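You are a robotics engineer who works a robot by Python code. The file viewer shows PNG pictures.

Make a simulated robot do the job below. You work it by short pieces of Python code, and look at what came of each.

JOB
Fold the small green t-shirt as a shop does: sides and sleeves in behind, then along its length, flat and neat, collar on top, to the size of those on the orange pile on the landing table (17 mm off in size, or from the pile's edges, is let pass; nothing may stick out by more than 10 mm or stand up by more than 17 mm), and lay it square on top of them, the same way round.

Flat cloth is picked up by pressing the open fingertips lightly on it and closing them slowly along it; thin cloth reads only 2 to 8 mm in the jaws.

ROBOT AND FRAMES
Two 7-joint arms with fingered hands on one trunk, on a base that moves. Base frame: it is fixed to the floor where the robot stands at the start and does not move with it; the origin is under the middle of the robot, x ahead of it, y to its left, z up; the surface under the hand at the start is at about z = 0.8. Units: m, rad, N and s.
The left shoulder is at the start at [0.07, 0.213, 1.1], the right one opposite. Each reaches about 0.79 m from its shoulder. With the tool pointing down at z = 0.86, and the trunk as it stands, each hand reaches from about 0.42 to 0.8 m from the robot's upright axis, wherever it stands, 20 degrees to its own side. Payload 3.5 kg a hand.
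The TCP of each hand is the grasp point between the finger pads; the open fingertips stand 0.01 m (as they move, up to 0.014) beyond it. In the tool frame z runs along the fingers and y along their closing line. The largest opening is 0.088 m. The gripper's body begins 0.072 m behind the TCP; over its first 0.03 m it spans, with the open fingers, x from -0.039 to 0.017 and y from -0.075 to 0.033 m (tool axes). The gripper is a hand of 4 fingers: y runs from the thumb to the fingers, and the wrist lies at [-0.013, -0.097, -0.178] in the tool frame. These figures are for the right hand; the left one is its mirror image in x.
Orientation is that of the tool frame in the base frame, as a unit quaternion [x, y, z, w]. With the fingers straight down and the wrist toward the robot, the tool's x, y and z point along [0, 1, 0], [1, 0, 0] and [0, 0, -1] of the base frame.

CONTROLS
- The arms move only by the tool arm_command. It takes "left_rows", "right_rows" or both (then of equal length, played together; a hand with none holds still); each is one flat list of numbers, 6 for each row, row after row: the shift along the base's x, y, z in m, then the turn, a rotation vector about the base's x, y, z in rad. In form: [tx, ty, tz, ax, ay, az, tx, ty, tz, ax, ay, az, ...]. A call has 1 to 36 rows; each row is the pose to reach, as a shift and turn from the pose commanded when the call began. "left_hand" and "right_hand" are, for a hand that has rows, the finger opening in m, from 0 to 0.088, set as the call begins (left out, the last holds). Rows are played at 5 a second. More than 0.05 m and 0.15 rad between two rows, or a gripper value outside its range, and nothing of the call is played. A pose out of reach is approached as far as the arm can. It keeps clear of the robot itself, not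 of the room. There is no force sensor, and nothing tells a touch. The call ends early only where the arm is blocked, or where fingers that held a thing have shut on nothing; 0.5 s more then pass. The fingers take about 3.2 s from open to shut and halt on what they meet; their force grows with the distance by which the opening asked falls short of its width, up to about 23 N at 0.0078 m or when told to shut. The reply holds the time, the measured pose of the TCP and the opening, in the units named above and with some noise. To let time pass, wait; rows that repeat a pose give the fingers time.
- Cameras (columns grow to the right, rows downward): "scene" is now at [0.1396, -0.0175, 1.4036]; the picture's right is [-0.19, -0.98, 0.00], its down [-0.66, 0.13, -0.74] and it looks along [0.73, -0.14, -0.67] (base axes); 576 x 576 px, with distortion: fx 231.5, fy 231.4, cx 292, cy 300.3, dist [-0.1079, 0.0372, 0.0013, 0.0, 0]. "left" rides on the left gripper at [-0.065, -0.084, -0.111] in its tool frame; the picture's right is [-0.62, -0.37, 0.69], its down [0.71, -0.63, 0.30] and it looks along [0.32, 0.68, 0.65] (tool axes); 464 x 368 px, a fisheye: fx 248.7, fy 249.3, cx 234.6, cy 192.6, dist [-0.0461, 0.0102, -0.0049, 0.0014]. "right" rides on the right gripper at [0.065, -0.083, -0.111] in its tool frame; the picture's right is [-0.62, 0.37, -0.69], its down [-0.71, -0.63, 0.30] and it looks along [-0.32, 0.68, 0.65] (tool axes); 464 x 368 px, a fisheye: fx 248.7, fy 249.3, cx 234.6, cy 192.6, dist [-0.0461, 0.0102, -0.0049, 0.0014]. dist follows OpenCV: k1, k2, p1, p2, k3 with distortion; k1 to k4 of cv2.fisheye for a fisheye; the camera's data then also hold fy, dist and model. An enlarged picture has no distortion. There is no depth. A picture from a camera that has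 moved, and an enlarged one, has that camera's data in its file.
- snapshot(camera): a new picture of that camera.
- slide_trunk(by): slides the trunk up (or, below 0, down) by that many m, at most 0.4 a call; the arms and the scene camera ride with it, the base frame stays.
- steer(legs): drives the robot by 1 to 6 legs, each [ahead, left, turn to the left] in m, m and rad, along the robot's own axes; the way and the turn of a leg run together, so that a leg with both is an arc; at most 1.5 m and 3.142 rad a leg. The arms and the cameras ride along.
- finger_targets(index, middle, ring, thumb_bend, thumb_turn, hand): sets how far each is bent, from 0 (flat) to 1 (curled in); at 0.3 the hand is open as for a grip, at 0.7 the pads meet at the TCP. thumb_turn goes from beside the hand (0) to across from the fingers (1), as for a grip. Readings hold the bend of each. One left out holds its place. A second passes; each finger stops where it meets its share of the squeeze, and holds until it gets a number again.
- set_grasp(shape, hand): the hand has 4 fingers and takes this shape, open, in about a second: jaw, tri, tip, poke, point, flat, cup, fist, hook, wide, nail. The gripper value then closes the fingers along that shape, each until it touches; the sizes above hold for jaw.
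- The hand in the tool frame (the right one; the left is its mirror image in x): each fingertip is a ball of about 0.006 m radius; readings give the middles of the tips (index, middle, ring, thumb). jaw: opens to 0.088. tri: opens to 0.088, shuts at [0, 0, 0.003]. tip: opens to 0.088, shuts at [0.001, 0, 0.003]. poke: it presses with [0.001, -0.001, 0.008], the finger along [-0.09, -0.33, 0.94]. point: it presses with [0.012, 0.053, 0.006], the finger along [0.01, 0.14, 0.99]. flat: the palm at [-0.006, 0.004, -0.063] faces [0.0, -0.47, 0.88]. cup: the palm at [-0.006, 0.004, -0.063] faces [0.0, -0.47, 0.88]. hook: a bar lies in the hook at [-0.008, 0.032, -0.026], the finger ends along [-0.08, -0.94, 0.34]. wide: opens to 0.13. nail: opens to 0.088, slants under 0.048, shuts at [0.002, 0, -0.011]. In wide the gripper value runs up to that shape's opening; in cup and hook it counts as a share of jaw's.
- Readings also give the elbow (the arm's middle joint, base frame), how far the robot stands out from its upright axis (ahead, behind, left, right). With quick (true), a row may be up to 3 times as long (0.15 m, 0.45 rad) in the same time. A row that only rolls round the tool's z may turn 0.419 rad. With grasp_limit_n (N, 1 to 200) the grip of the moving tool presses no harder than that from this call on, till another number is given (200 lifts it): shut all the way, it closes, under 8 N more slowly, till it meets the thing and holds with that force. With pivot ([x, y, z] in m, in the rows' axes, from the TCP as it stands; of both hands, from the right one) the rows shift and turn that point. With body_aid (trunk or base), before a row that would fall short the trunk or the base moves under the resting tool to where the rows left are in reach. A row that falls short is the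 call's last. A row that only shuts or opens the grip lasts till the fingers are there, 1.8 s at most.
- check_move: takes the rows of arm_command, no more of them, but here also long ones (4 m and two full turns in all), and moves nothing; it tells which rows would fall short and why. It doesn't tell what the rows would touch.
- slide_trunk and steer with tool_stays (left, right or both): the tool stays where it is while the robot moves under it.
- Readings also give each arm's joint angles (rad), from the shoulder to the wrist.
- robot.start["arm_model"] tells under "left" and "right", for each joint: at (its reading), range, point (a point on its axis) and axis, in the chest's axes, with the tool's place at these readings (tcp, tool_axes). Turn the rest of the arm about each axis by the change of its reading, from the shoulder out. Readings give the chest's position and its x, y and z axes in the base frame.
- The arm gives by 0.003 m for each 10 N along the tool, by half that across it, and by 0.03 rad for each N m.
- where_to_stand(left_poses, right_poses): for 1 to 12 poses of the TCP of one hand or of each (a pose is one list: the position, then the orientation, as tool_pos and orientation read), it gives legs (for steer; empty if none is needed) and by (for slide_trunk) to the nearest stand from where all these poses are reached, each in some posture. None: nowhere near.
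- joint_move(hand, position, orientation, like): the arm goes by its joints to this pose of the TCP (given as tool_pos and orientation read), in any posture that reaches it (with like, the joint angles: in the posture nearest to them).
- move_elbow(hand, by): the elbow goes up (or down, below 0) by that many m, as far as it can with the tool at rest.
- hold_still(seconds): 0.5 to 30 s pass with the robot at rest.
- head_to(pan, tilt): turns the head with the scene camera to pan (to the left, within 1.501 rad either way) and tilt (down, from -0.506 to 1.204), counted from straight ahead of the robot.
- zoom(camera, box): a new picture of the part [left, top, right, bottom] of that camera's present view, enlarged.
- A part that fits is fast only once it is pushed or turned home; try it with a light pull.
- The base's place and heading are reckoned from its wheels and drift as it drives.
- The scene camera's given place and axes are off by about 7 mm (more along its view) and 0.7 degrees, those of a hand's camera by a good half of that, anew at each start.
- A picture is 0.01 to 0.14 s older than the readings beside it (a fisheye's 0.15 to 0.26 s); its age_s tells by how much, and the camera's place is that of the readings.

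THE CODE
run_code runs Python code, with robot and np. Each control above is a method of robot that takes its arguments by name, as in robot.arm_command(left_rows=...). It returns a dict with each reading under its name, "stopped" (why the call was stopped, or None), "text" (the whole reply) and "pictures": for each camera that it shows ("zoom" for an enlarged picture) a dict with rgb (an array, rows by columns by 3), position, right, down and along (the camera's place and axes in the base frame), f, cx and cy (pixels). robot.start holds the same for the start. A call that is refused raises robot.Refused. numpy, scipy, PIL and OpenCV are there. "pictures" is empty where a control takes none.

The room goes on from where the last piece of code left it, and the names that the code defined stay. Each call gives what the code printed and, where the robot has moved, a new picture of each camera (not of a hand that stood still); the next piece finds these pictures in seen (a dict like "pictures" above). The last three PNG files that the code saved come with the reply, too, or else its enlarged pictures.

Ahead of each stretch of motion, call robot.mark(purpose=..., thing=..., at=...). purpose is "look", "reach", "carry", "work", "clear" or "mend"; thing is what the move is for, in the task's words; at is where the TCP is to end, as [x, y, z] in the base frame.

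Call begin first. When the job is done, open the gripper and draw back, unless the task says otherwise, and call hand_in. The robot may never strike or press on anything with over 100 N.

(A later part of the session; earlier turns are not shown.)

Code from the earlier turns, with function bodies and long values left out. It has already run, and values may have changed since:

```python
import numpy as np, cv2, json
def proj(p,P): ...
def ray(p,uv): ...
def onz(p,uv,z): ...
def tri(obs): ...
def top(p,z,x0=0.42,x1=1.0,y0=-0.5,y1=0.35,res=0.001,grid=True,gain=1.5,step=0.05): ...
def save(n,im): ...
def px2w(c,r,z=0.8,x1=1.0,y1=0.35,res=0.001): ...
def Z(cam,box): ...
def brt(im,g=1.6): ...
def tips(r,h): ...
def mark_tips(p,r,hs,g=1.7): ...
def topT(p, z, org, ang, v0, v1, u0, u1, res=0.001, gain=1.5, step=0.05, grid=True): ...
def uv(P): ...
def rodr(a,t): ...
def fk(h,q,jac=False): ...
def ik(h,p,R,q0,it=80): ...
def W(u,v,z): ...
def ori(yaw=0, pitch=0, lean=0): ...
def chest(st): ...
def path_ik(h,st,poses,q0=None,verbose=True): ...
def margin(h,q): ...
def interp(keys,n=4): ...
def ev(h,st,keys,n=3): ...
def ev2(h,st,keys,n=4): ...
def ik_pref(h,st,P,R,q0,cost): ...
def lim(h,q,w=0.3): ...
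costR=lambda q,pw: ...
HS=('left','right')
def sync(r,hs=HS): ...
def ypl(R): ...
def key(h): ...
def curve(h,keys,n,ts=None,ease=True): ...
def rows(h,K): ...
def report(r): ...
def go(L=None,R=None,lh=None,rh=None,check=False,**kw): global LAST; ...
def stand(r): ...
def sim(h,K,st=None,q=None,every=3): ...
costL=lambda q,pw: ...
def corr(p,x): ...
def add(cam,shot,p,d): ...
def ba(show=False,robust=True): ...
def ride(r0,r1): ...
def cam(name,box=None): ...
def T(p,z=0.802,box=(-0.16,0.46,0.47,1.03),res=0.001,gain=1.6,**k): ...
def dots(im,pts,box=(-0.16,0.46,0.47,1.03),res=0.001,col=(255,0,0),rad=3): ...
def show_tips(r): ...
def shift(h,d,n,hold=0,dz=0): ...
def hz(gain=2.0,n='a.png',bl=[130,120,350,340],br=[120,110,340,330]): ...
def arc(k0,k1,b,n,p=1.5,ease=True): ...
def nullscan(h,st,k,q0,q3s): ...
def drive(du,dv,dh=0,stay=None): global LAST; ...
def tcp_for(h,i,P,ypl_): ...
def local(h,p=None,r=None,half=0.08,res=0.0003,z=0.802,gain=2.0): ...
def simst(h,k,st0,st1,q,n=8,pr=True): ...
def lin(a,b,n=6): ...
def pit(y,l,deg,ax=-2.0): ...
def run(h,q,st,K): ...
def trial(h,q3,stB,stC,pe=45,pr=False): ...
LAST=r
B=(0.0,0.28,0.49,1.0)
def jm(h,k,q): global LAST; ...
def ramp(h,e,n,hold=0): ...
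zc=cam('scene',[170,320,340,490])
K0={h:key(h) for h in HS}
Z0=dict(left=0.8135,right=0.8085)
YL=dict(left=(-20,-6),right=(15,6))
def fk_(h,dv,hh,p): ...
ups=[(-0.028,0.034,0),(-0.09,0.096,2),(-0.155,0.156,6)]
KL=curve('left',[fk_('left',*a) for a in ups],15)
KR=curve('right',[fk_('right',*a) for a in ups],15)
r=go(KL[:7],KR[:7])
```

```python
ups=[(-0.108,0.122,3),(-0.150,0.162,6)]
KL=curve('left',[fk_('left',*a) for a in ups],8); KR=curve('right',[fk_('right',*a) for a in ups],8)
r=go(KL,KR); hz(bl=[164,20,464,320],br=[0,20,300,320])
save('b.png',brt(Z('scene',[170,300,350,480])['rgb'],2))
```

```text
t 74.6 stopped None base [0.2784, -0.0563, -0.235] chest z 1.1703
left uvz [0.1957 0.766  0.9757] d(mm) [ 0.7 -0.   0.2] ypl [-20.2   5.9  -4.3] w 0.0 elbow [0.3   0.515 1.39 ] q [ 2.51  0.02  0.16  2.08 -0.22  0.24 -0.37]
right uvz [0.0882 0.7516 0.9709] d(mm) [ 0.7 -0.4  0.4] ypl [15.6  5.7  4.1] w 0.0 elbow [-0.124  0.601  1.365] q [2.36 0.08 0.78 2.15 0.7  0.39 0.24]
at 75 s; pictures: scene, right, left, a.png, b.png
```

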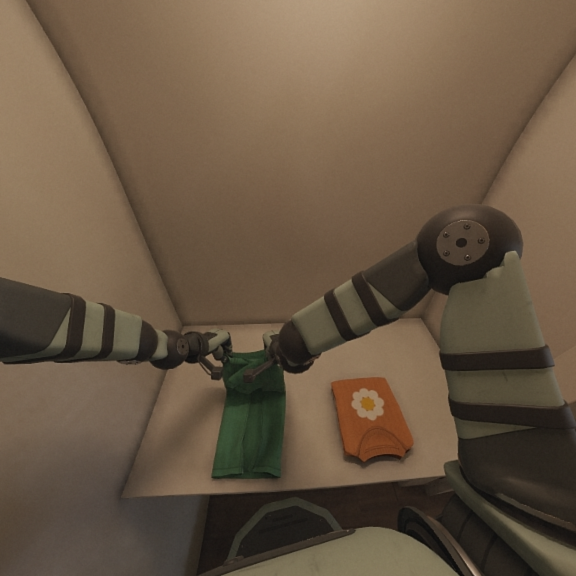

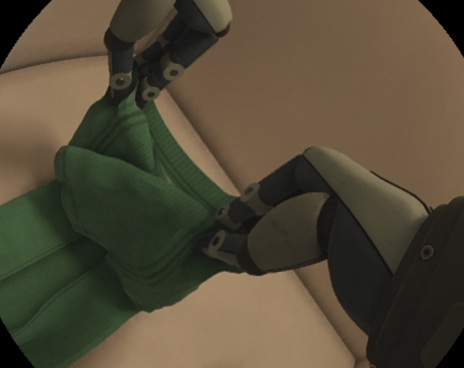

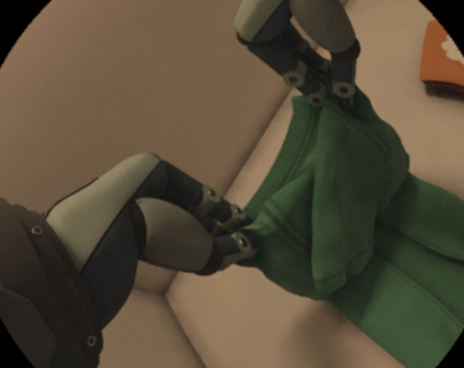

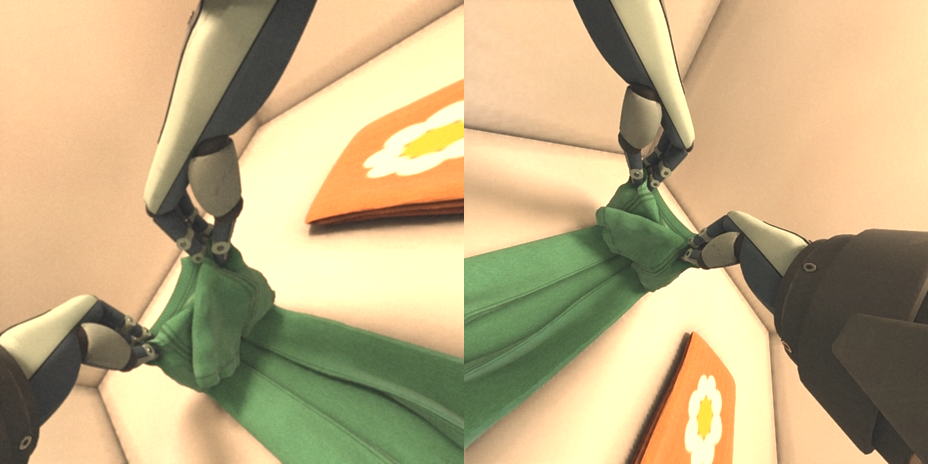

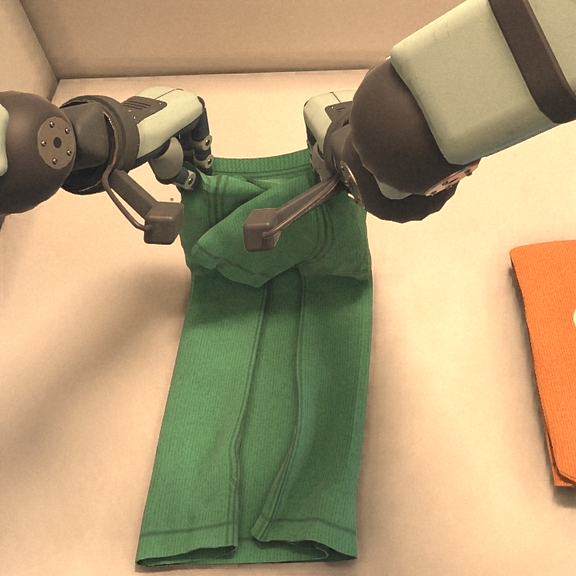

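```python
dn=[(-0.20,0.122,18),(-0.26,0.065,33),(-0.305,0.022,45)]
for stC in ((0.05,0.10,8,1.17),(0.03,0.10,8,1.17)):
  for h in HS:
    q=simst(h,key(h),stand(LAST),stC,LAST[h+'_joint angles'])
    sim(h,curve(h,[fk_(h,*a) for a in dn],16),stC,q,every=8)
```

```text
l after drive e 0.0 q [ 2.06 -0.05  0.18  1.11 -0.2  -0.28 -0.27] elb [0.29 0.41 1.28] j5 [0.28 0.61 1.18]
l 0 [  0.195   0.761   0.972 -20.588   6.811  -3.879] e 0.0 q [ 2.08 -0.04  0.18  1.16 -0.2  -0.22 -0.28] elb [0.29 0.41 1.29] j5 [0.28 0.6  1.18]
l 8 [  0.201   0.673   0.895 -20.741  27.309   2.731] e 0.0 q [ 2.03  0.02  0.09  1.77 -0.5   0.73 -0.69] elb [0.31 0.41 1.27] j5 [0.3  0.5  1.07]
l 15 [  0.204   0.611   0.836 -19.378  43.012   7.567] e 0.0 q [ 1.51  0.22  0.13  1.72 -1.44  0.93 -1.81] elb [0.37 0.41 1.12] j5 [0.34 0.41 0.9 ]
r after drive e 0.0 q [ 2.09  0.09  0.63  1.37  0.46  0.02 -0.26] elb [-0.12  0.46  1.3 ] j5 [0.02 0.6  1.19]
r 0 [ 0.088  0.747  0.967 15.577  6.773  3.761] e 0.0 q [ 2.1   0.09  0.63  1.41  0.46  0.07 -0.25] elb [-0.12  0.46  1.3 ] j5 [0.02 0.6  1.19]
r 8 [ 0.093  0.659  0.89  15.632 27.164 -3.188] e 0.0 q [ 1.95 -0.04  0.62  1.84  0.72  0.96  0.1 ] elb [-0.08  0.47  1.26] j5 [0.05 0.49 1.08]
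r 15 [ 0.097  0.597  0.83  14.113 42.806 -8.245] e 0.0 q [1.26 0.11 1.08 1.71 1.41 1.78 0.16] elb [-0.12  0.47  1.07] j5 [0.07 0.43 0.96]
l after drive e 0.0 q [ 2.06 -0.01  0.17  1.11 -0.22 -0.29 -0.29] elb [0.28 0.41 1.28] j5 [0.28 0.61 1.18]
l 0 [  0.195   0.761   0.972 -20.588   6.811  -3.879] e 0.0 q [ 2.07 -0.01  0.16  1.16 -0.23 -0.23 -0.3 ] elb [0.28 0.41 1.29] j5 [0.28 0.6  1.18]
l 8 [  0.201   0.673   0.895 -20.741  27.309   2.731] e 0.0 q [ 2.02  0.08  0.07  1.77 -0.56  0.69 -0.76] elb [0.31 0.41 1.27] j5 [0.31 0.5  1.06]
l 15 [  0.204   0.611   0.836 -19.378  43.012   7.567] e 0.0 q [ 1.52  0.26  0.11  1.71 -1.44  0.88 -1.8 ] elb [0.36 0.41 1.13] j5 [0.34 0.4  0.9 ]
r after drive e 0.0 q [ 2.07  0.03  0.64  1.32  0.48 -0.   -0.23] elb [-0.13  0.46  1.29] j5 [0.02 0.6  1.19]
r 0 [ 0.088  0.747  0.967 15.577  6.773  3.761] e 0.0 q [ 2.08  0.03  0.64  1.36  0.48  0.05 -0.22] elb [-0.13  0.46  1.29] j5 [0.02 0.6  1.19]
r 8 [ 0.093  0.659  0.89  15.632 27.164 -3.188] e 0.0 q [ 1.94 -0.11  0.64  1.79  0.77  0.92  0.16] elb [-0.08  0.47  1.25] j5 [0.05 0.48 1.07]
r 15 [ 0.097  0.597  0.83  14.113 42.806 -8.245] e 0.0 q [1.25 0.05 1.1  1.65 1.43 1.75 0.16] elb [-0.12  0.47  1.06] j5 [0.07 0.43 0.96]
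at 75 s; pictures: none, as the robot has not moved
```

```python
st=stand(LAST); r=drive(0.04-st[0],0.10-st[1],0,'both')
dn=[(-0.20,0.122,14),(-0.26,0.064,23),(-0.288,0.036,27)]
KL=curve('left',[fk_('left',*a) for a in dn],14); KR=curve('right',[fk_('right',*a) for a in dn],14)
sim('left',KL,every=7); sim('right',KR,every=7)
zc=cam('scene',[190,240,370,420]); save('a.png',brt(zc['rgb'],2)); save('b.png',T(zc,0.805,B,0.0006,step=0.02))
```

```text
t 79.0 stopped None base [0.109, 0.0018, -0.238] chest z 1.1696
left uvz [0.1957 0.7674 0.9749] d(mm) [ 0.7  1.4 -0.6] ypl [-20.6   5.6  -4.6] w 0.0 elbow [0.287 0.413 1.285] q [ 2.07 -0.02  0.18  1.13 -0.22 -0.27 -0.28]
right uvz [0.0886 0.7529 0.9698] d(mm) [ 1.1  0.9 -0.7] ypl [15.3  5.5  4.3] w 0.0 elbow [-0.124  0.465  1.296] q [ 2.09  0.06  0.64  1.36  0.47  0.02 -0.23]
[0.042 0.101 7.864 1.17 ]
l 0 [  0.195   0.761   0.972 -20.565   6.505  -3.98 ] e 0.0 q [ 2.08 -0.02  0.17  1.17 -0.21 -0.23 -0.29] elb [0.29 0.41 1.29] j5 [0.28 0.6  1.18]
l 7 [  0.2     0.682   0.904 -20.959  18.24   -0.207] e 0.0 q [ 2.1   0.03  0.12  1.71 -0.35  0.45 -0.53] elb [0.3  0.41 1.29] j5 [0.29 0.52 1.1 ]
l 13 [  0.203   0.628   0.85  -20.864  25.752   2.228] e 0.0 q [ 1.91  0.06  0.03  1.85 -0.69  0.83 -0.89] elb [0.32 0.42 1.24] j5 [0.32 0.46 1.02]
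r 0 [ 0.088  0.747  0.967 15.556  6.468  3.867] e 0.0 q [ 2.09  0.06  0.63  1.38  0.46  0.05 -0.23] elb [-0.12  0.46  1.3 ] j5 [0.02 0.6  1.19]
r 7 [ 0.093  0.668  0.899 15.892 18.137 -0.104] e 0.0 q [ 2.03 -0.01  0.62  1.79  0.57  0.68  0.  ] elb [-0.1   0.47  1.28] j5 [0.03 0.51 1.11]
r 13 [ 0.096  0.614  0.844 15.761 25.61  -2.659] e 0.0 q [ 1.79 -0.13  0.68  1.84  0.96  1.06  0.32] elb [-0.07  0.48  1.21] j5 [0.07 0.45 1.03]
at 79 s; pictures: scene, a.png, b.png
```

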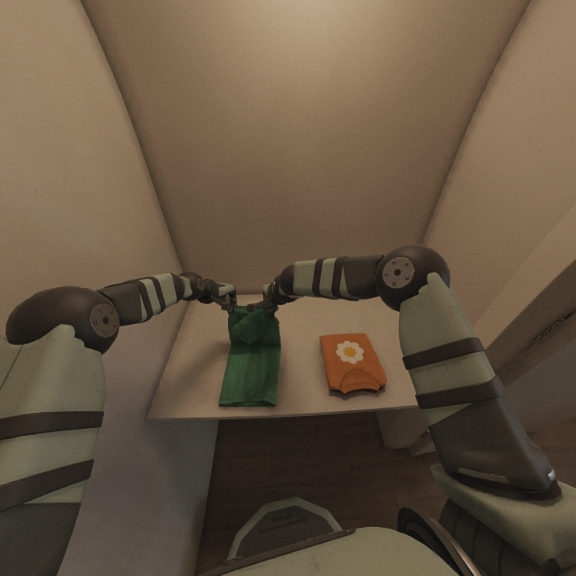

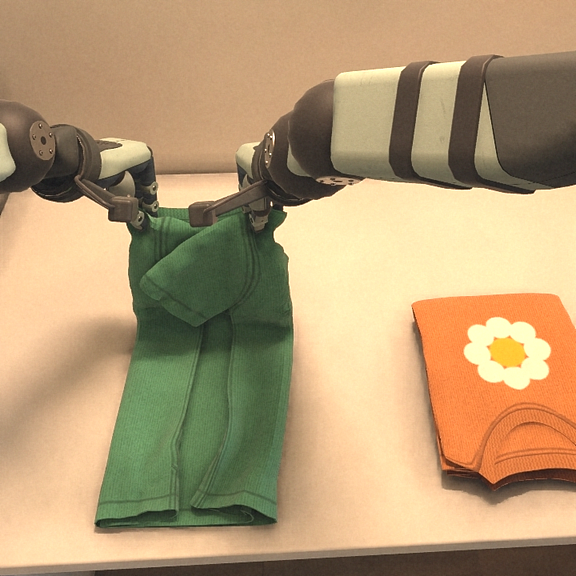

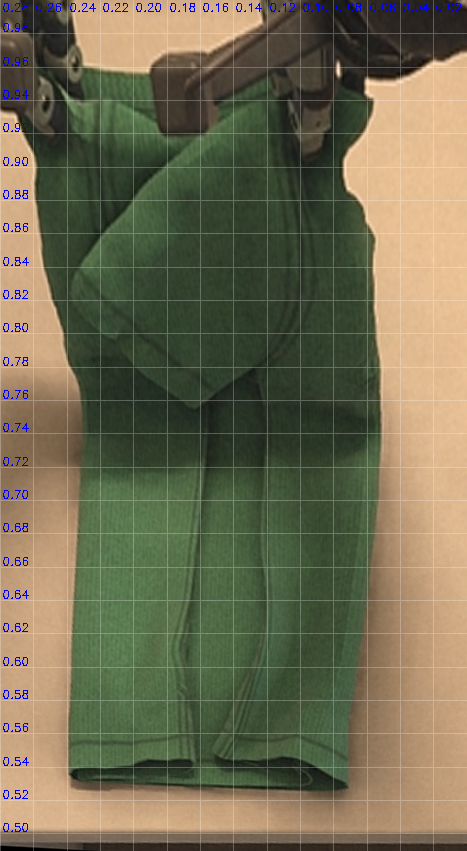

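```python
robot.mark(purpose='work',thing='fold the green t-shirt along its length',at=[float(x) for x in W(*KR[-1][:3])])
r=go(KL,KR)
zc=cam('scene',[200,300,320,420]); B2=(0.02,0.28,0.48,0.80); save('a.png',brt(zc['rgb'],2))
save('b.png',np.hstack([T(zc,0.808,B2,0.0006,step=0.02),T(cam('left'),0.808,B2,0.0006,step=0.02),T(cam('right'),0.805,B2,0.0006,step=0.02)]))
```

```text
t 83.5 stopped None base [0.1091, 0.0018, -0.238] chest z 1.1696
left uvz [0.2045 0.6288 0.8493] d(mm) [ 1.2  0.8 -0.2] ypl [-20.9  25.5   2. ] w 0.0 elbow [0.32  0.422 1.24 ] q [ 1.92  0.07  0.03  1.86 -0.7   0.82 -0.91]
right uvz [0.096  0.6142 0.844 ] d(mm) [ 0.2  0.2 -0.5] ypl [15.8 25.4 -2.3] w 0.0 elbow [-0.063  0.476  1.211] q [ 1.8  -0.14  0.67  1.85  0.98  1.06  0.36]
at 84 s; pictures: scene, right, left, a.png, b.png
```

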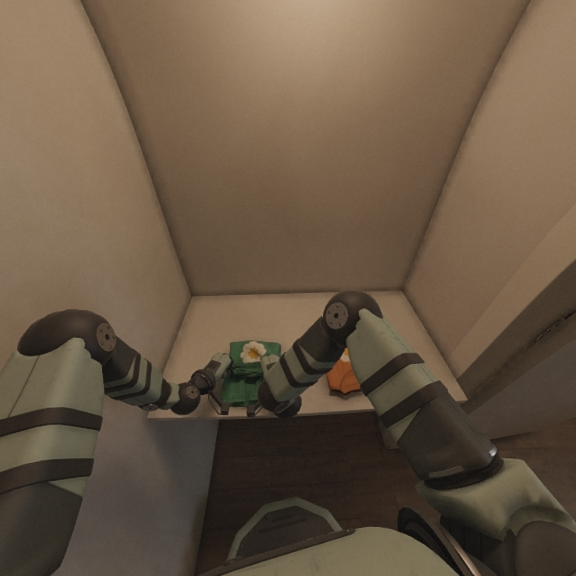

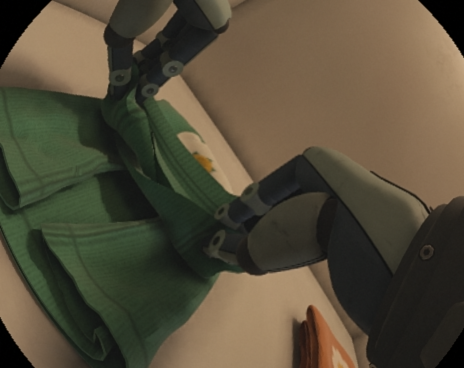

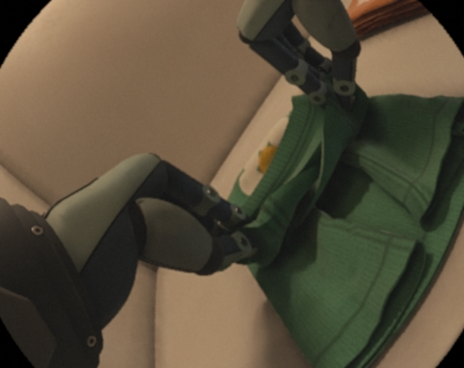

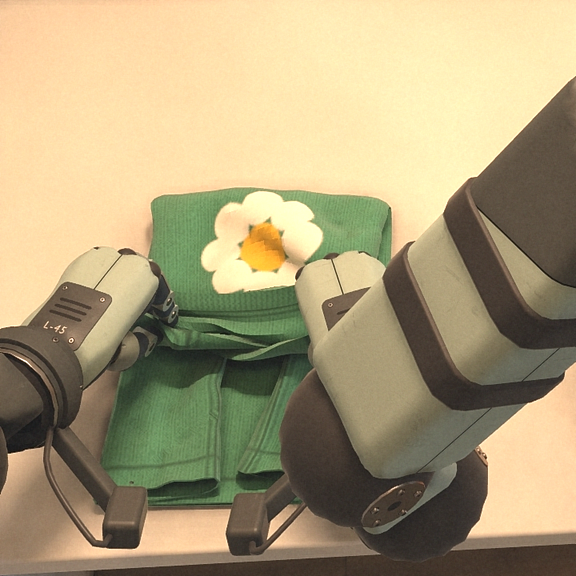

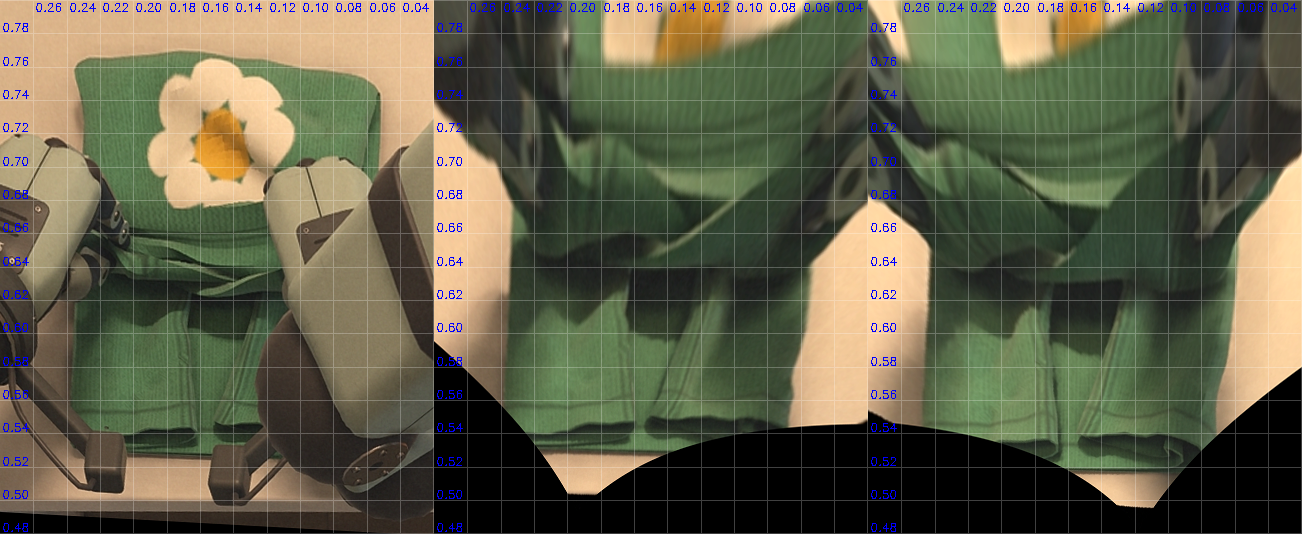

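```python
KL=curve('left',[fk_('left',-0.323,0.020,27)],6); KR=curve('right',[fk_('right',-0.320,0.020,27)],6)
sim('left',KL,every=7); sim('right',KR,every=7)
r=go(KL,KR)
zc=cam('scene',[200,300,320,420]); save('a.png',brt(zc['rgb'],2))
save('b.png',np.hstack([T(zc,0.816,B2,0.0006,step=0.02),T(cam('left'),0.812,B2,0.0006,step=0.02),T(cam('right'),0.808,B2,0.0006,step=0.02)]))
```

```text
l 0 [  0.203   0.624   0.848 -20.864  25.752   2.228] e 0.0 q [ 1.91  0.07  0.03  1.86 -0.7   0.84 -0.92] elb [0.32 0.42 1.24] j5 [0.32 0.46 1.02]
l 5 [  0.205   0.593   0.834 -20.864  25.752   2.228] e 0.0 q [ 1.85  0.07 -0.03  1.93 -0.88  0.91 -1.08] elb [0.32 0.42 1.22] j5 [0.33 0.43 1.  ]
r 0 [ 0.096  0.611  0.843 15.761 25.61  -2.659] e 0.0 q [ 1.79 -0.14  0.67  1.85  0.98  1.06  0.36] elb [-0.06  0.47  1.21] j5 [0.07 0.44 1.03]
r 5 [ 0.098  0.582  0.828 15.761 25.61  -2.659] e 0.0 q [ 1.67 -0.15  0.75  1.85  1.24  1.14  0.53] elb [-0.06  0.48  1.18] j5 [0.08 0.42 1.01]
t 85.5 stopped None base [0.1091, 0.0018, -0.238] chest z 1.1695
left uvz [0.2058 0.594  0.8338] d(mm) [0.4 1.  0.3] ypl [-20.9  25.5   2. ] w 0.0 elbow [0.324 0.426 1.222] q [ 1.85  0.07 -0.03  1.94 -0.89  0.91 -1.09]
right uvz [0.0985 0.5829 0.8287] d(mm) [0.8 0.9 0.2] ypl [15.8 25.4 -2.3] w 0.0 elbow [-0.056  0.478  1.175] q [ 1.66 -0.16  0.76  1.86  1.27  1.15  0.55]
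at 86 s; pictures: scene, right, left, a.png, b.png
```

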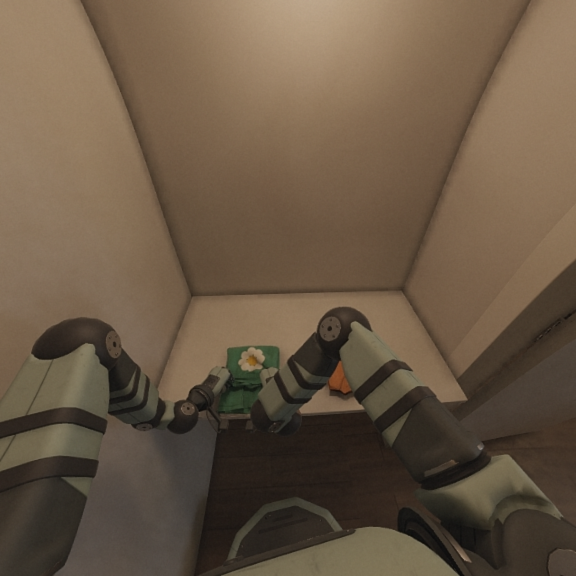

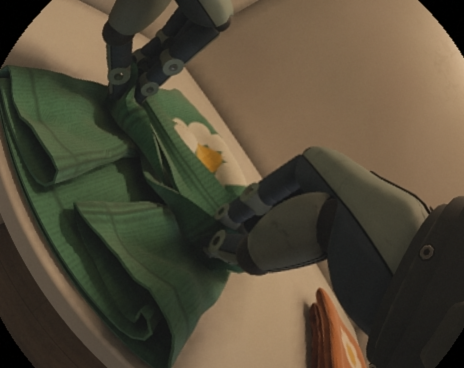

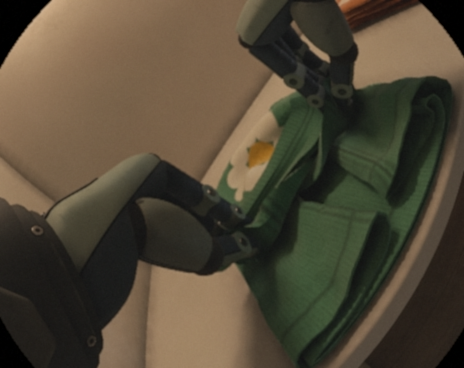

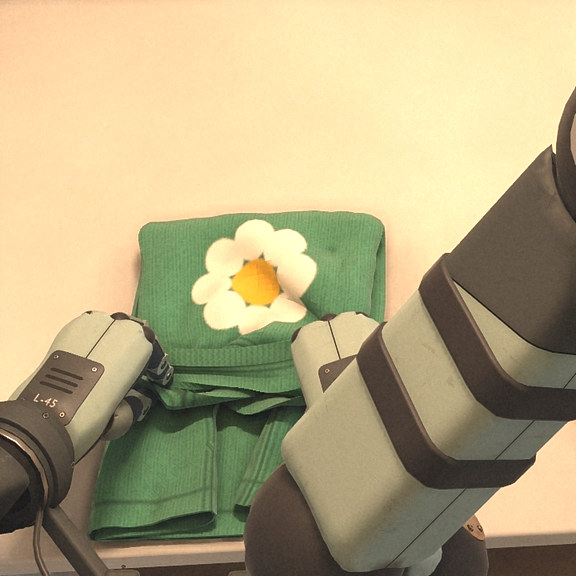

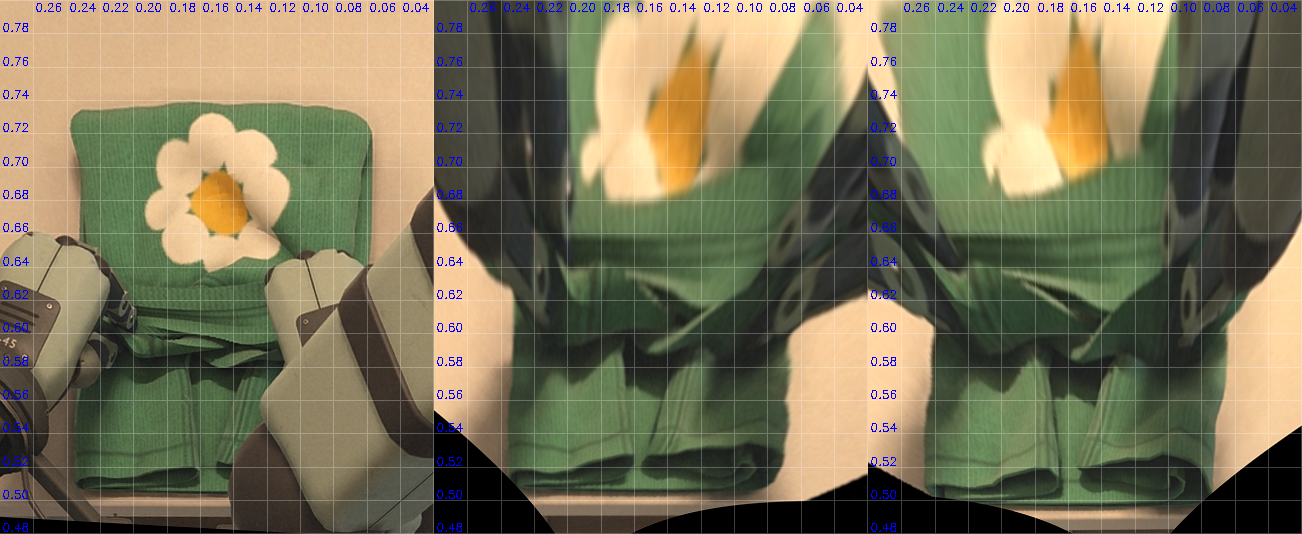

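```python
zs=cam('scene',[215,335,295,415]); zl=cam('left',[200,60,340,200]); zr=cam('right',[120,70,260,210])
save('a.png',brt(zs['rgb'],1.6)); save('b.png',np.hstack([brt(zl['rgb'],1.8),brt(zr['rgb'],1.8)]))
```

```text
at 86 s; pictures: a.png, b.png
```

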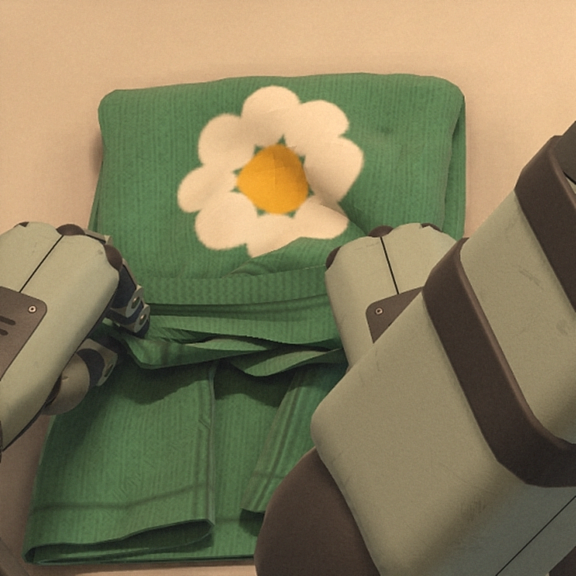

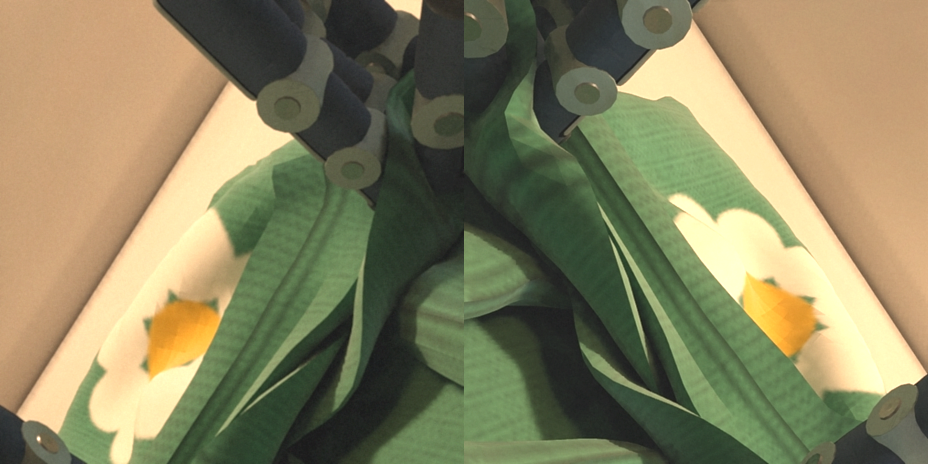

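```python
for n,o in dict(center=[(zs,(273,179)),(zl,(181,333)),(zr,(781-464,317))],farL=[(zs,(104,96)),(zr,(668-464,98))],petal=[(zs,(345,228)),(zl,(237,253))],petalL=[(zs,(178,193)),(zr,(735-464,209))]).items():
    X,e=tri(o); print(n,uv(X).round(4),e)
print(uv(onz(zs,[(24,562),(240,560)],0.802)).round(4))
for z in (0.812,0.82,0.83): print(z,uv(onz(zs,[(120,89),(280,75),(430,75)],z)).round(4).tolist())
```

```text
center [0.1453 0.6692 0.8269] [0.0018, 0.0025, 0.0018]
farL [0.24   0.7227 0.8226] [0.0064, 0.0064]
petal [0.1155 0.642  0.8326] [0.0044, 0.0044]
petalL [0.1848 0.6605 0.8354] [0.0037, 0.0037]
[[0.2379 0.5132 0.802 ]
 [0.1512 0.5092 0.802 ]]
0.812 [[0.23, 0.7373, 0.812], [0.1502, 0.7417, 0.812], [0.0742, 0.7376, 0.812]]
0.82 [[0.2277, 0.7313, 0.82], [0.1489, 0.7356, 0.82], [0.0739, 0.7316, 0.82]]
0.83 [[0.2249, 0.7238, 0.83], [0.1473, 0.728, 0.83], [0.0734, 0.7241, 0.83]]
at 86 s; pictures: none, as the robot has not moved
```

```python
ups=[(-0.275,0.070,20),(-0.225,0.130,12),(-0.186,0.178,6)]
KL=curve('left',[fk_('left',*a) for a in ups],13); KR=curve('right',[fk_('right',*a) for a in ups],13)
sim('left',KL,every=14); sim('right',KR,every=14)
robot.mark(purpose='mend',thing='set the lengthwise fold of the green t-shirt to size',at=[float(x) for x in W(*KR[-1][:3])])
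r=go(KL,KR)
zc=cam('scene',[190,280,340,430]); save('a.png',brt(zc['rgb'],2)); save('b.png',T(zc,0.803,B2,0.0006,step=0.02)); hz(n='c.png',bl=[200,40,464,304],br=[0,40,264,304])
```

```text
l 0 [  0.205   0.598   0.839 -20.892  25.025   1.992] e 0.0 q [ 1.88  0.07 -0.01  1.93 -0.81  0.89 -1.02] elb [0.32 0.42 1.23] j5 [0.32 0.44 1.01]
l 12 [  0.197   0.73    0.991 -20.513   5.753  -4.219] e 0.0 q [ 2.22 -0.01  0.16  1.37 -0.22 -0.18 -0.29] elb [0.29 0.39 1.32] j5 [0.28 0.58 1.2 ]
r 0 [ 0.097  0.587  0.834 15.795 24.867 -2.405] e 0.0 q [ 1.72 -0.15  0.74  1.87  1.17  1.11  0.48] elb [-0.06  0.48  1.19] j5 [0.08 0.42 1.02]
r 12 [ 0.09   0.716  0.986 15.505  5.72   4.119] e 0.0 q [ 2.17  0.11  0.72  1.53  0.56  0.09 -0.21] elb [-0.14  0.45  1.32] j5 [0.02 0.57 1.21]
t 88.9 stopped None base [0.1091, 0.0018, -0.238] chest z 1.1695
left uvz [0.1978 0.7311 0.9914] d(mm) [ 0.6  1.1 -0.1] ypl [-20.6   5.8  -4.7] w 0.0 elbow [0.286 0.391 1.325] q [ 2.22 -0.02  0.14  1.38 -0.26 -0.17 -0.27]
right uvz [0.0895 0.7164 0.9861] d(mm) [-0.2  0.4 -0.4] ypl [15.3  5.5  4.3] w 0.0 elbow [-0.143  0.457  1.316] q [ 2.16  0.12  0.74  1.54  0.58  0.1  -0.2 ]
at 89 s; pictures: scene, right, left, a.png, b.png, c.png
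```

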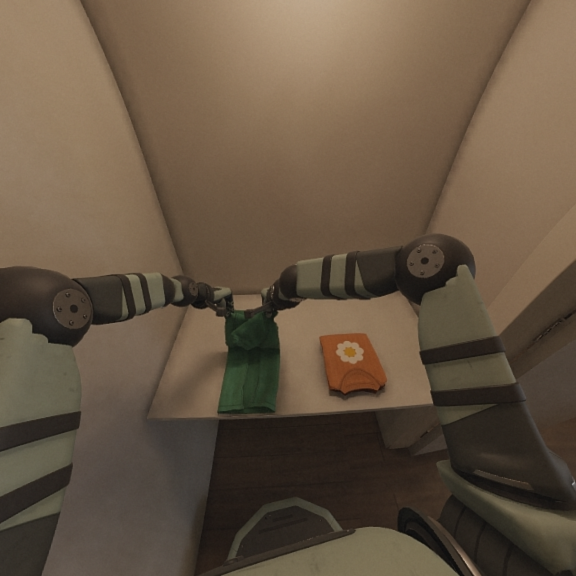

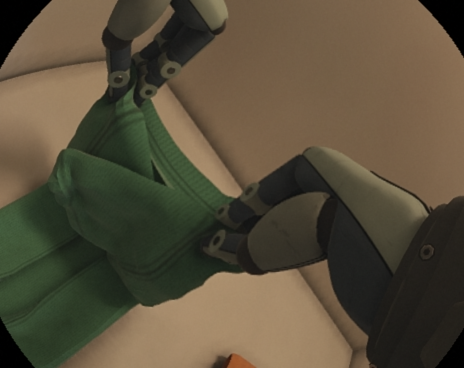

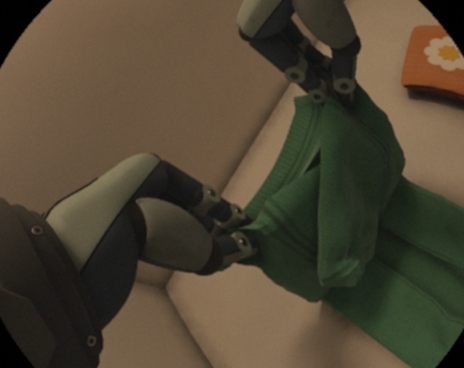

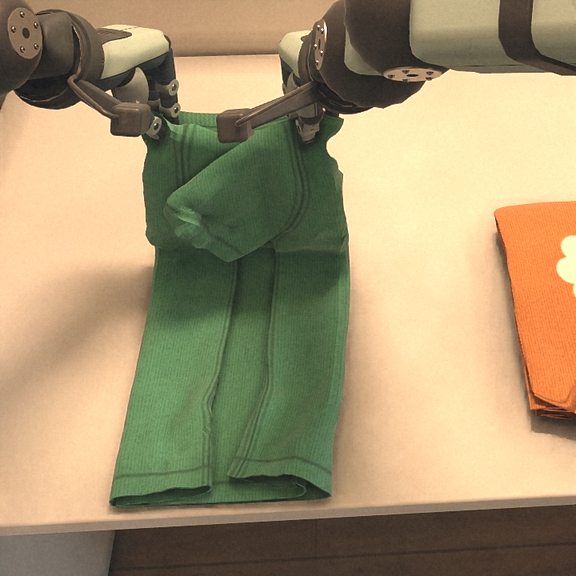

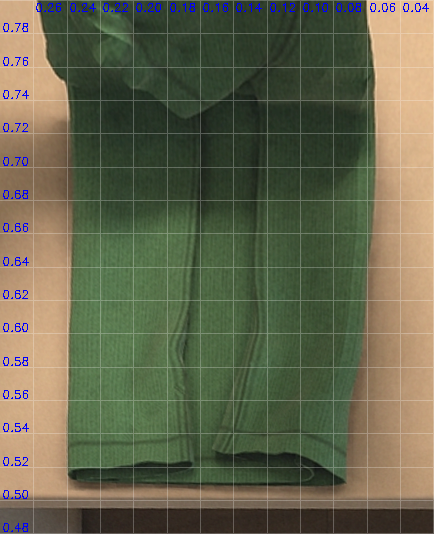

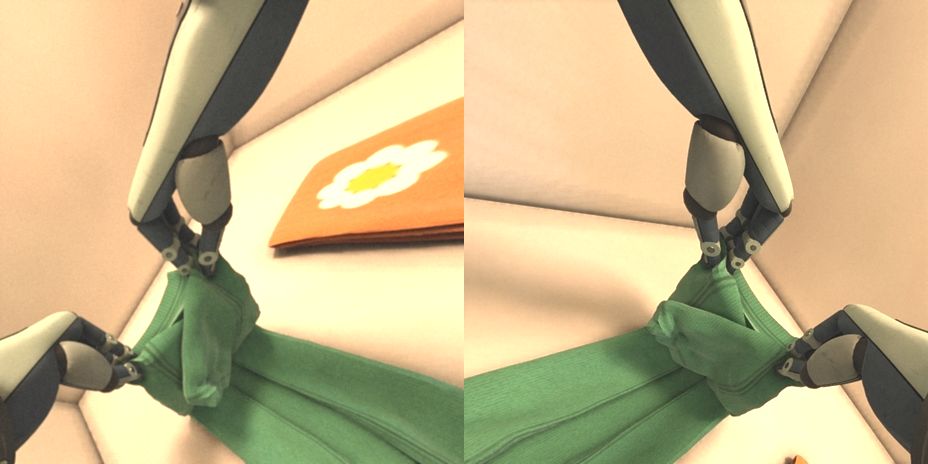

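```python
zs=cam('scene',[210,295,300,385]); zl=cam('left',[280,130,460,310]); zr=cam('right',[20,140,200,320])
save('a.png',brt(zs['rgb'],2.2)); save('b.png',np.hstack([brt(zl['rgb'],2.2),brt(zr['rgb'],2.2)]))
```

```text
at 89 s; pictures: a.png, b.png
```

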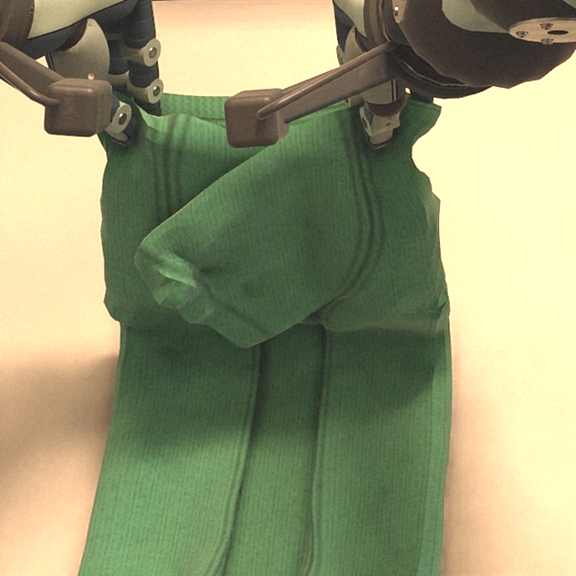

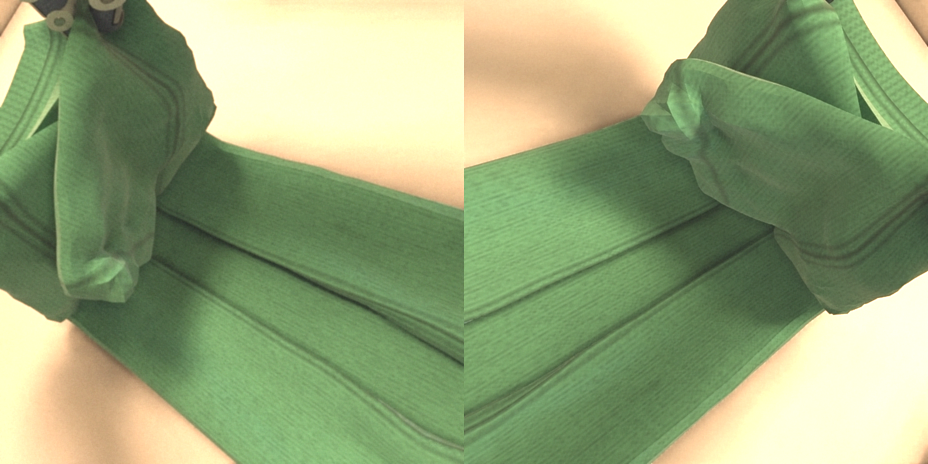

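```python
dn=[(-0.186,0.192,6),(-0.215,0.158,10),(-0.265,0.104,16),(-0.315,0.052,20)]
KL=curve('left',[fk_('left',*a) for a in dn],16,ts=[0,0.15,0.38,0.68,1]); KR=curve('right',[fk_('right',*a) for a in dn],16,ts=[0,0.15,0.38,0.68,1])
sim('left',KL,every=20); sim('right',KR,every=20)
robot.mark(purpose='mend',thing='set the lengthwise fold of the green t-shirt to size',at=[float(x) for x in W(*KR[-1][:3])])
r=go(KL,KR)
zc=cam('scene',[205,320,305,420]); save('a.png',brt(zc['rgb'],1.8))
save('b.png',np.hstack([T(zc,0.82,B2,0.0006,step=0.02),T(zc,0.803,B2,0.0006,step=0.02)]))
```

```text
l 0 [  0.197   0.73    0.996 -20.513   5.753  -4.219] e 0.0 q [ 2.23 -0.02  0.14  1.37 -0.24 -0.19 -0.26] elb [0.29 0.39 1.33] j5 [0.28 0.58 1.21]
l 15 [  0.205   0.601   0.866 -20.998  19.091   0.07 ] e 0.0 q [ 2.05  0.06  0.04  1.99 -0.55  0.74 -0.77] elb [0.32 0.41 1.28] j5 [0.31 0.45 1.06]
r 0 [ 0.09   0.716  0.991 15.505  5.72   4.119] e 0.0 q [ 2.17  0.12  0.74  1.53  0.57  0.08 -0.21] elb [-0.14  0.45  1.32] j5 [0.02 0.57 1.21]
r 15 [ 0.097  0.587  0.86  15.938 18.983 -0.395] e 0.0 q [ 1.91 -0.12  0.72  1.96  0.95  0.92  0.38] elb [-0.07  0.47  1.24] j5 [0.06 0.43 1.07]
t 92.9 stopped None base [0.1091, 0.0018, -0.238] chest z 1.1691
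left uvz [0.2058 0.6016 0.8652] d(mm) [ 0.9  0.6 -0.3] ypl [-21.1  19.   -0.3] w 0.0 elbow [0.321 0.41  1.278] q [ 2.05  0.08  0.04  1.99 -0.57  0.73 -0.8 ]
right uvz [0.0982 0.5873 0.8598] d(mm) [ 0.8  0.3 -0.7] ypl [15.8 18.8 -0.2] w 0.0 elbow [-0.065  0.471  1.242] q [ 1.9  -0.13  0.73  1.96  0.98  0.92  0.41]
at 93 s; pictures: scene, right, left, a.png, b.png
```

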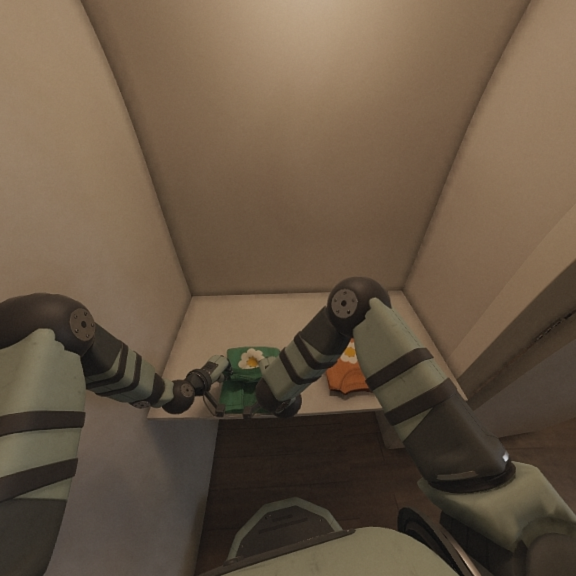

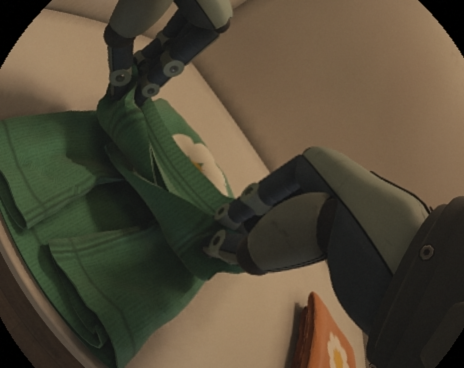

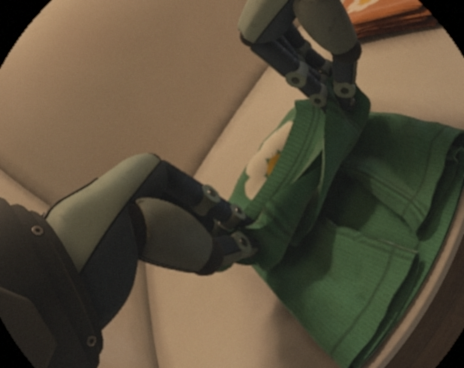

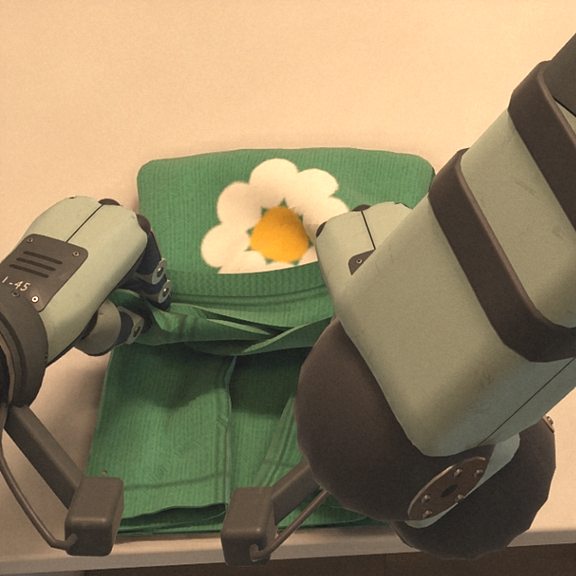

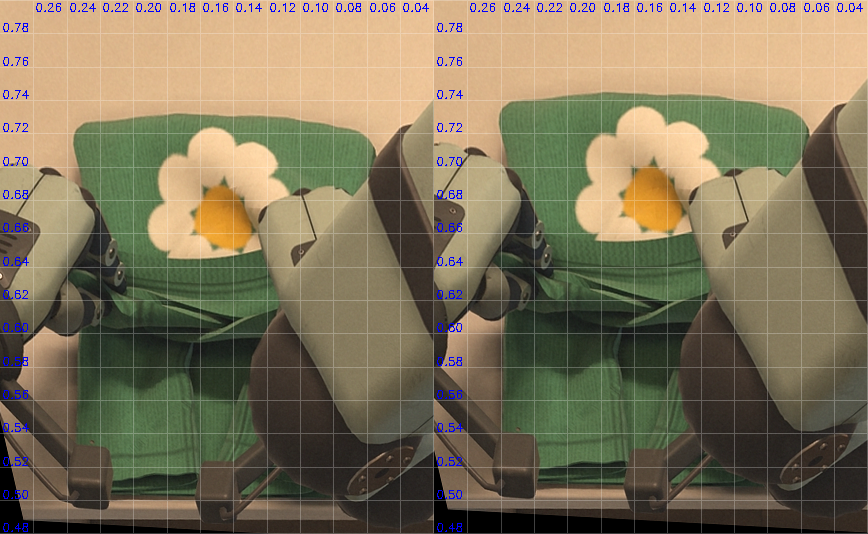

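```python
KL=curve('left',[fk_('left',-0.343,0.024,21)],5); KR=curve('right',[fk_('right',-0.343,0.024,21)],5)
sim('left',KL,every=20); sim('right',KR,every=20)
r=go(KL,KR)
zs=cam('scene',[215,335,295,415]); zl=cam('left',[200,60,340,200]); zr=cam('right',[120,70,260,210])
save('a.png',brt(zs['rgb'],1.6)); save('b.png',np.hstack([brt(zl['rgb'],1.8),brt(zr['rgb'],1.8)]))
```

```text
l 0 [  0.205   0.597   0.862 -20.998  19.217   0.111] e 0.0 q [ 2.04  0.07  0.04  1.99 -0.57  0.75 -0.8 ] elb [0.32 0.41 1.28] j5 [0.31 0.45 1.06]
l 4 [  0.207   0.573   0.838 -20.994  20.042   0.379] e 0.0 q [ 1.94  0.09  0.01  2.02 -0.72  0.84 -0.97] elb [0.33 0.42 1.25] j5 [0.32 0.43 1.02]
r 0 [ 0.098  0.583  0.857 15.937 19.108 -0.437] e 0.0 q [ 1.89 -0.14  0.72  1.96  0.98  0.93  0.41] elb [-0.06  0.47  1.24] j5 [0.07 0.43 1.06]
r 4 [ 0.099  0.559  0.832 15.929 19.929 -0.719] e 0.0 q [ 1.78 -0.21  0.72  1.95  1.17  1.01  0.6 ] elb [-0.04  0.47  1.21] j5 [0.08 0.4  1.03]
t 94.2 stopped None base [0.1091, 0.0018, -0.238] chest z 1.1696
left uvz [0.2079 0.5744 0.8372] d(mm) [ 1.3  1.4 -0.3] ypl [-20.9  20.1   0.2] w 0.0 elbow [0.33  0.419 1.245] q [ 1.93  0.1   0.    2.02 -0.75  0.84 -0.99]
right uvz [0.0999 0.5597 0.8318] d(mm) [ 0.8  0.7 -0.7] ypl [16.  19.6 -0.5] w 0.0 elbow [-0.044  0.47   1.203] q [ 1.77 -0.2   0.74  1.95  1.19  1.01  0.61]
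at 95 s; pictures: scene, right, left, a.png, b.png
```

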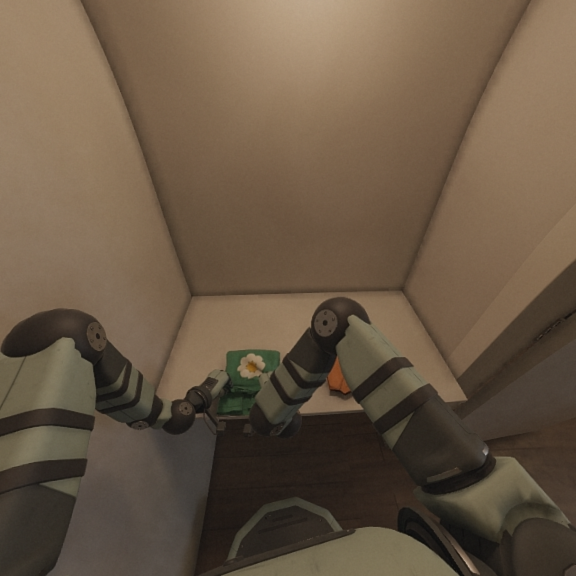

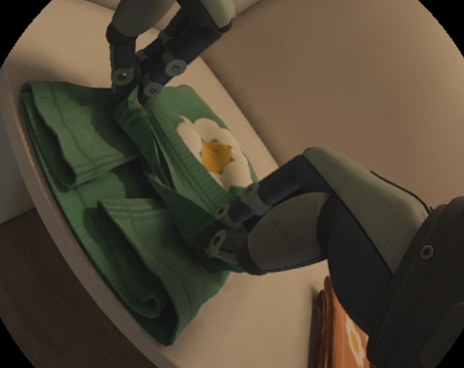

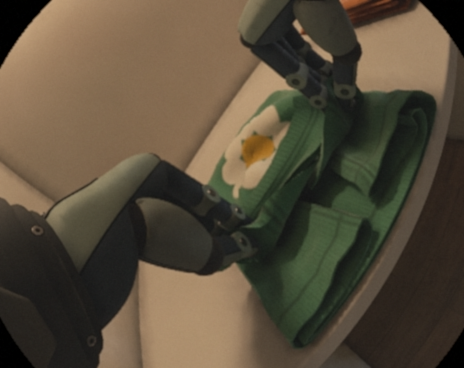

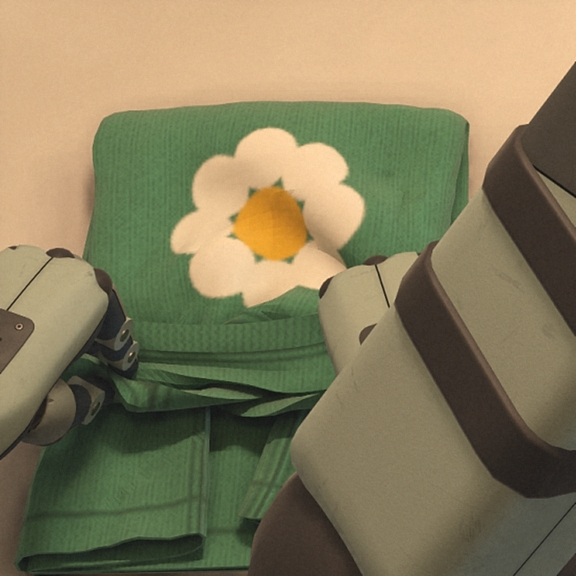

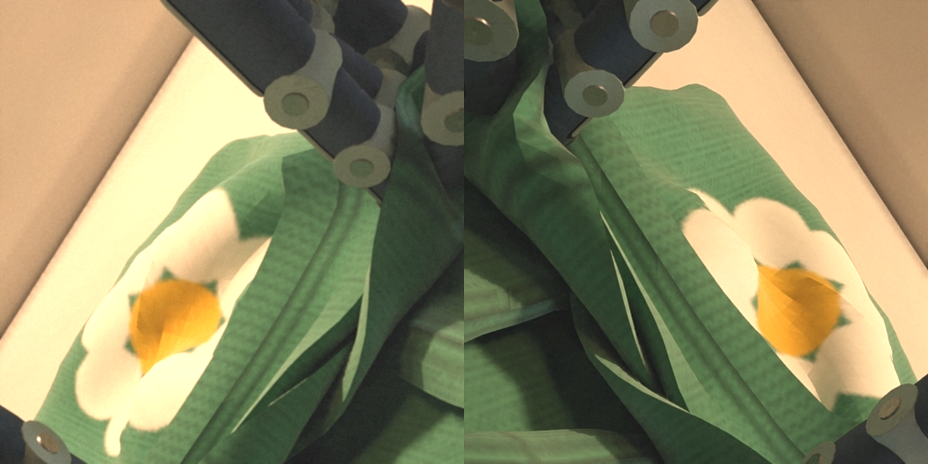

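```python
for n,o in dict(center=[(zs,(271,222)),(zl,(175,317)),(zr,(797-464,310))],farL=[(zs,(108,115)),(zr,(697-464,86))],farR=[(zs,(455,112)),(zl,(235,140))]).items():
    X,e=tri(o); print(n,uv(X).round(4),e)
print(uv(onz(zs,[(19,570),(240,568)],0.802)).round(4))
for z in (0.812,0.82,0.83): print(z,uv(onz(zs,[(120,111),(280,101),(440,109)],z)).round(4).tolist())
```

```text
center [0.1448 0.6454 0.8283] [0.0018, 0.0029, 0.0027]
farL [0.2397 0.7117 0.8203] [0.0092, 0.0092]
farR [0.0598 0.702  0.8268] [0.0023, 0.0023]
[[0.2395 0.5102 0.802 ]
 [0.1511 0.5061 0.802 ]]
0.812 [[0.2283, 0.7239, 0.812], [0.1493, 0.7257, 0.812], [0.0695, 0.7166, 0.812]]
0.82 [[0.226, 0.718, 0.82], [0.148, 0.7198, 0.82], [0.0691, 0.7108, 0.82]]
0.83 [[0.2232, 0.7107, 0.83], [0.1464, 0.7125, 0.83], [0.0688, 0.7036, 0.83]]
at 95 s; pictures: none, as the robot has not moved
```

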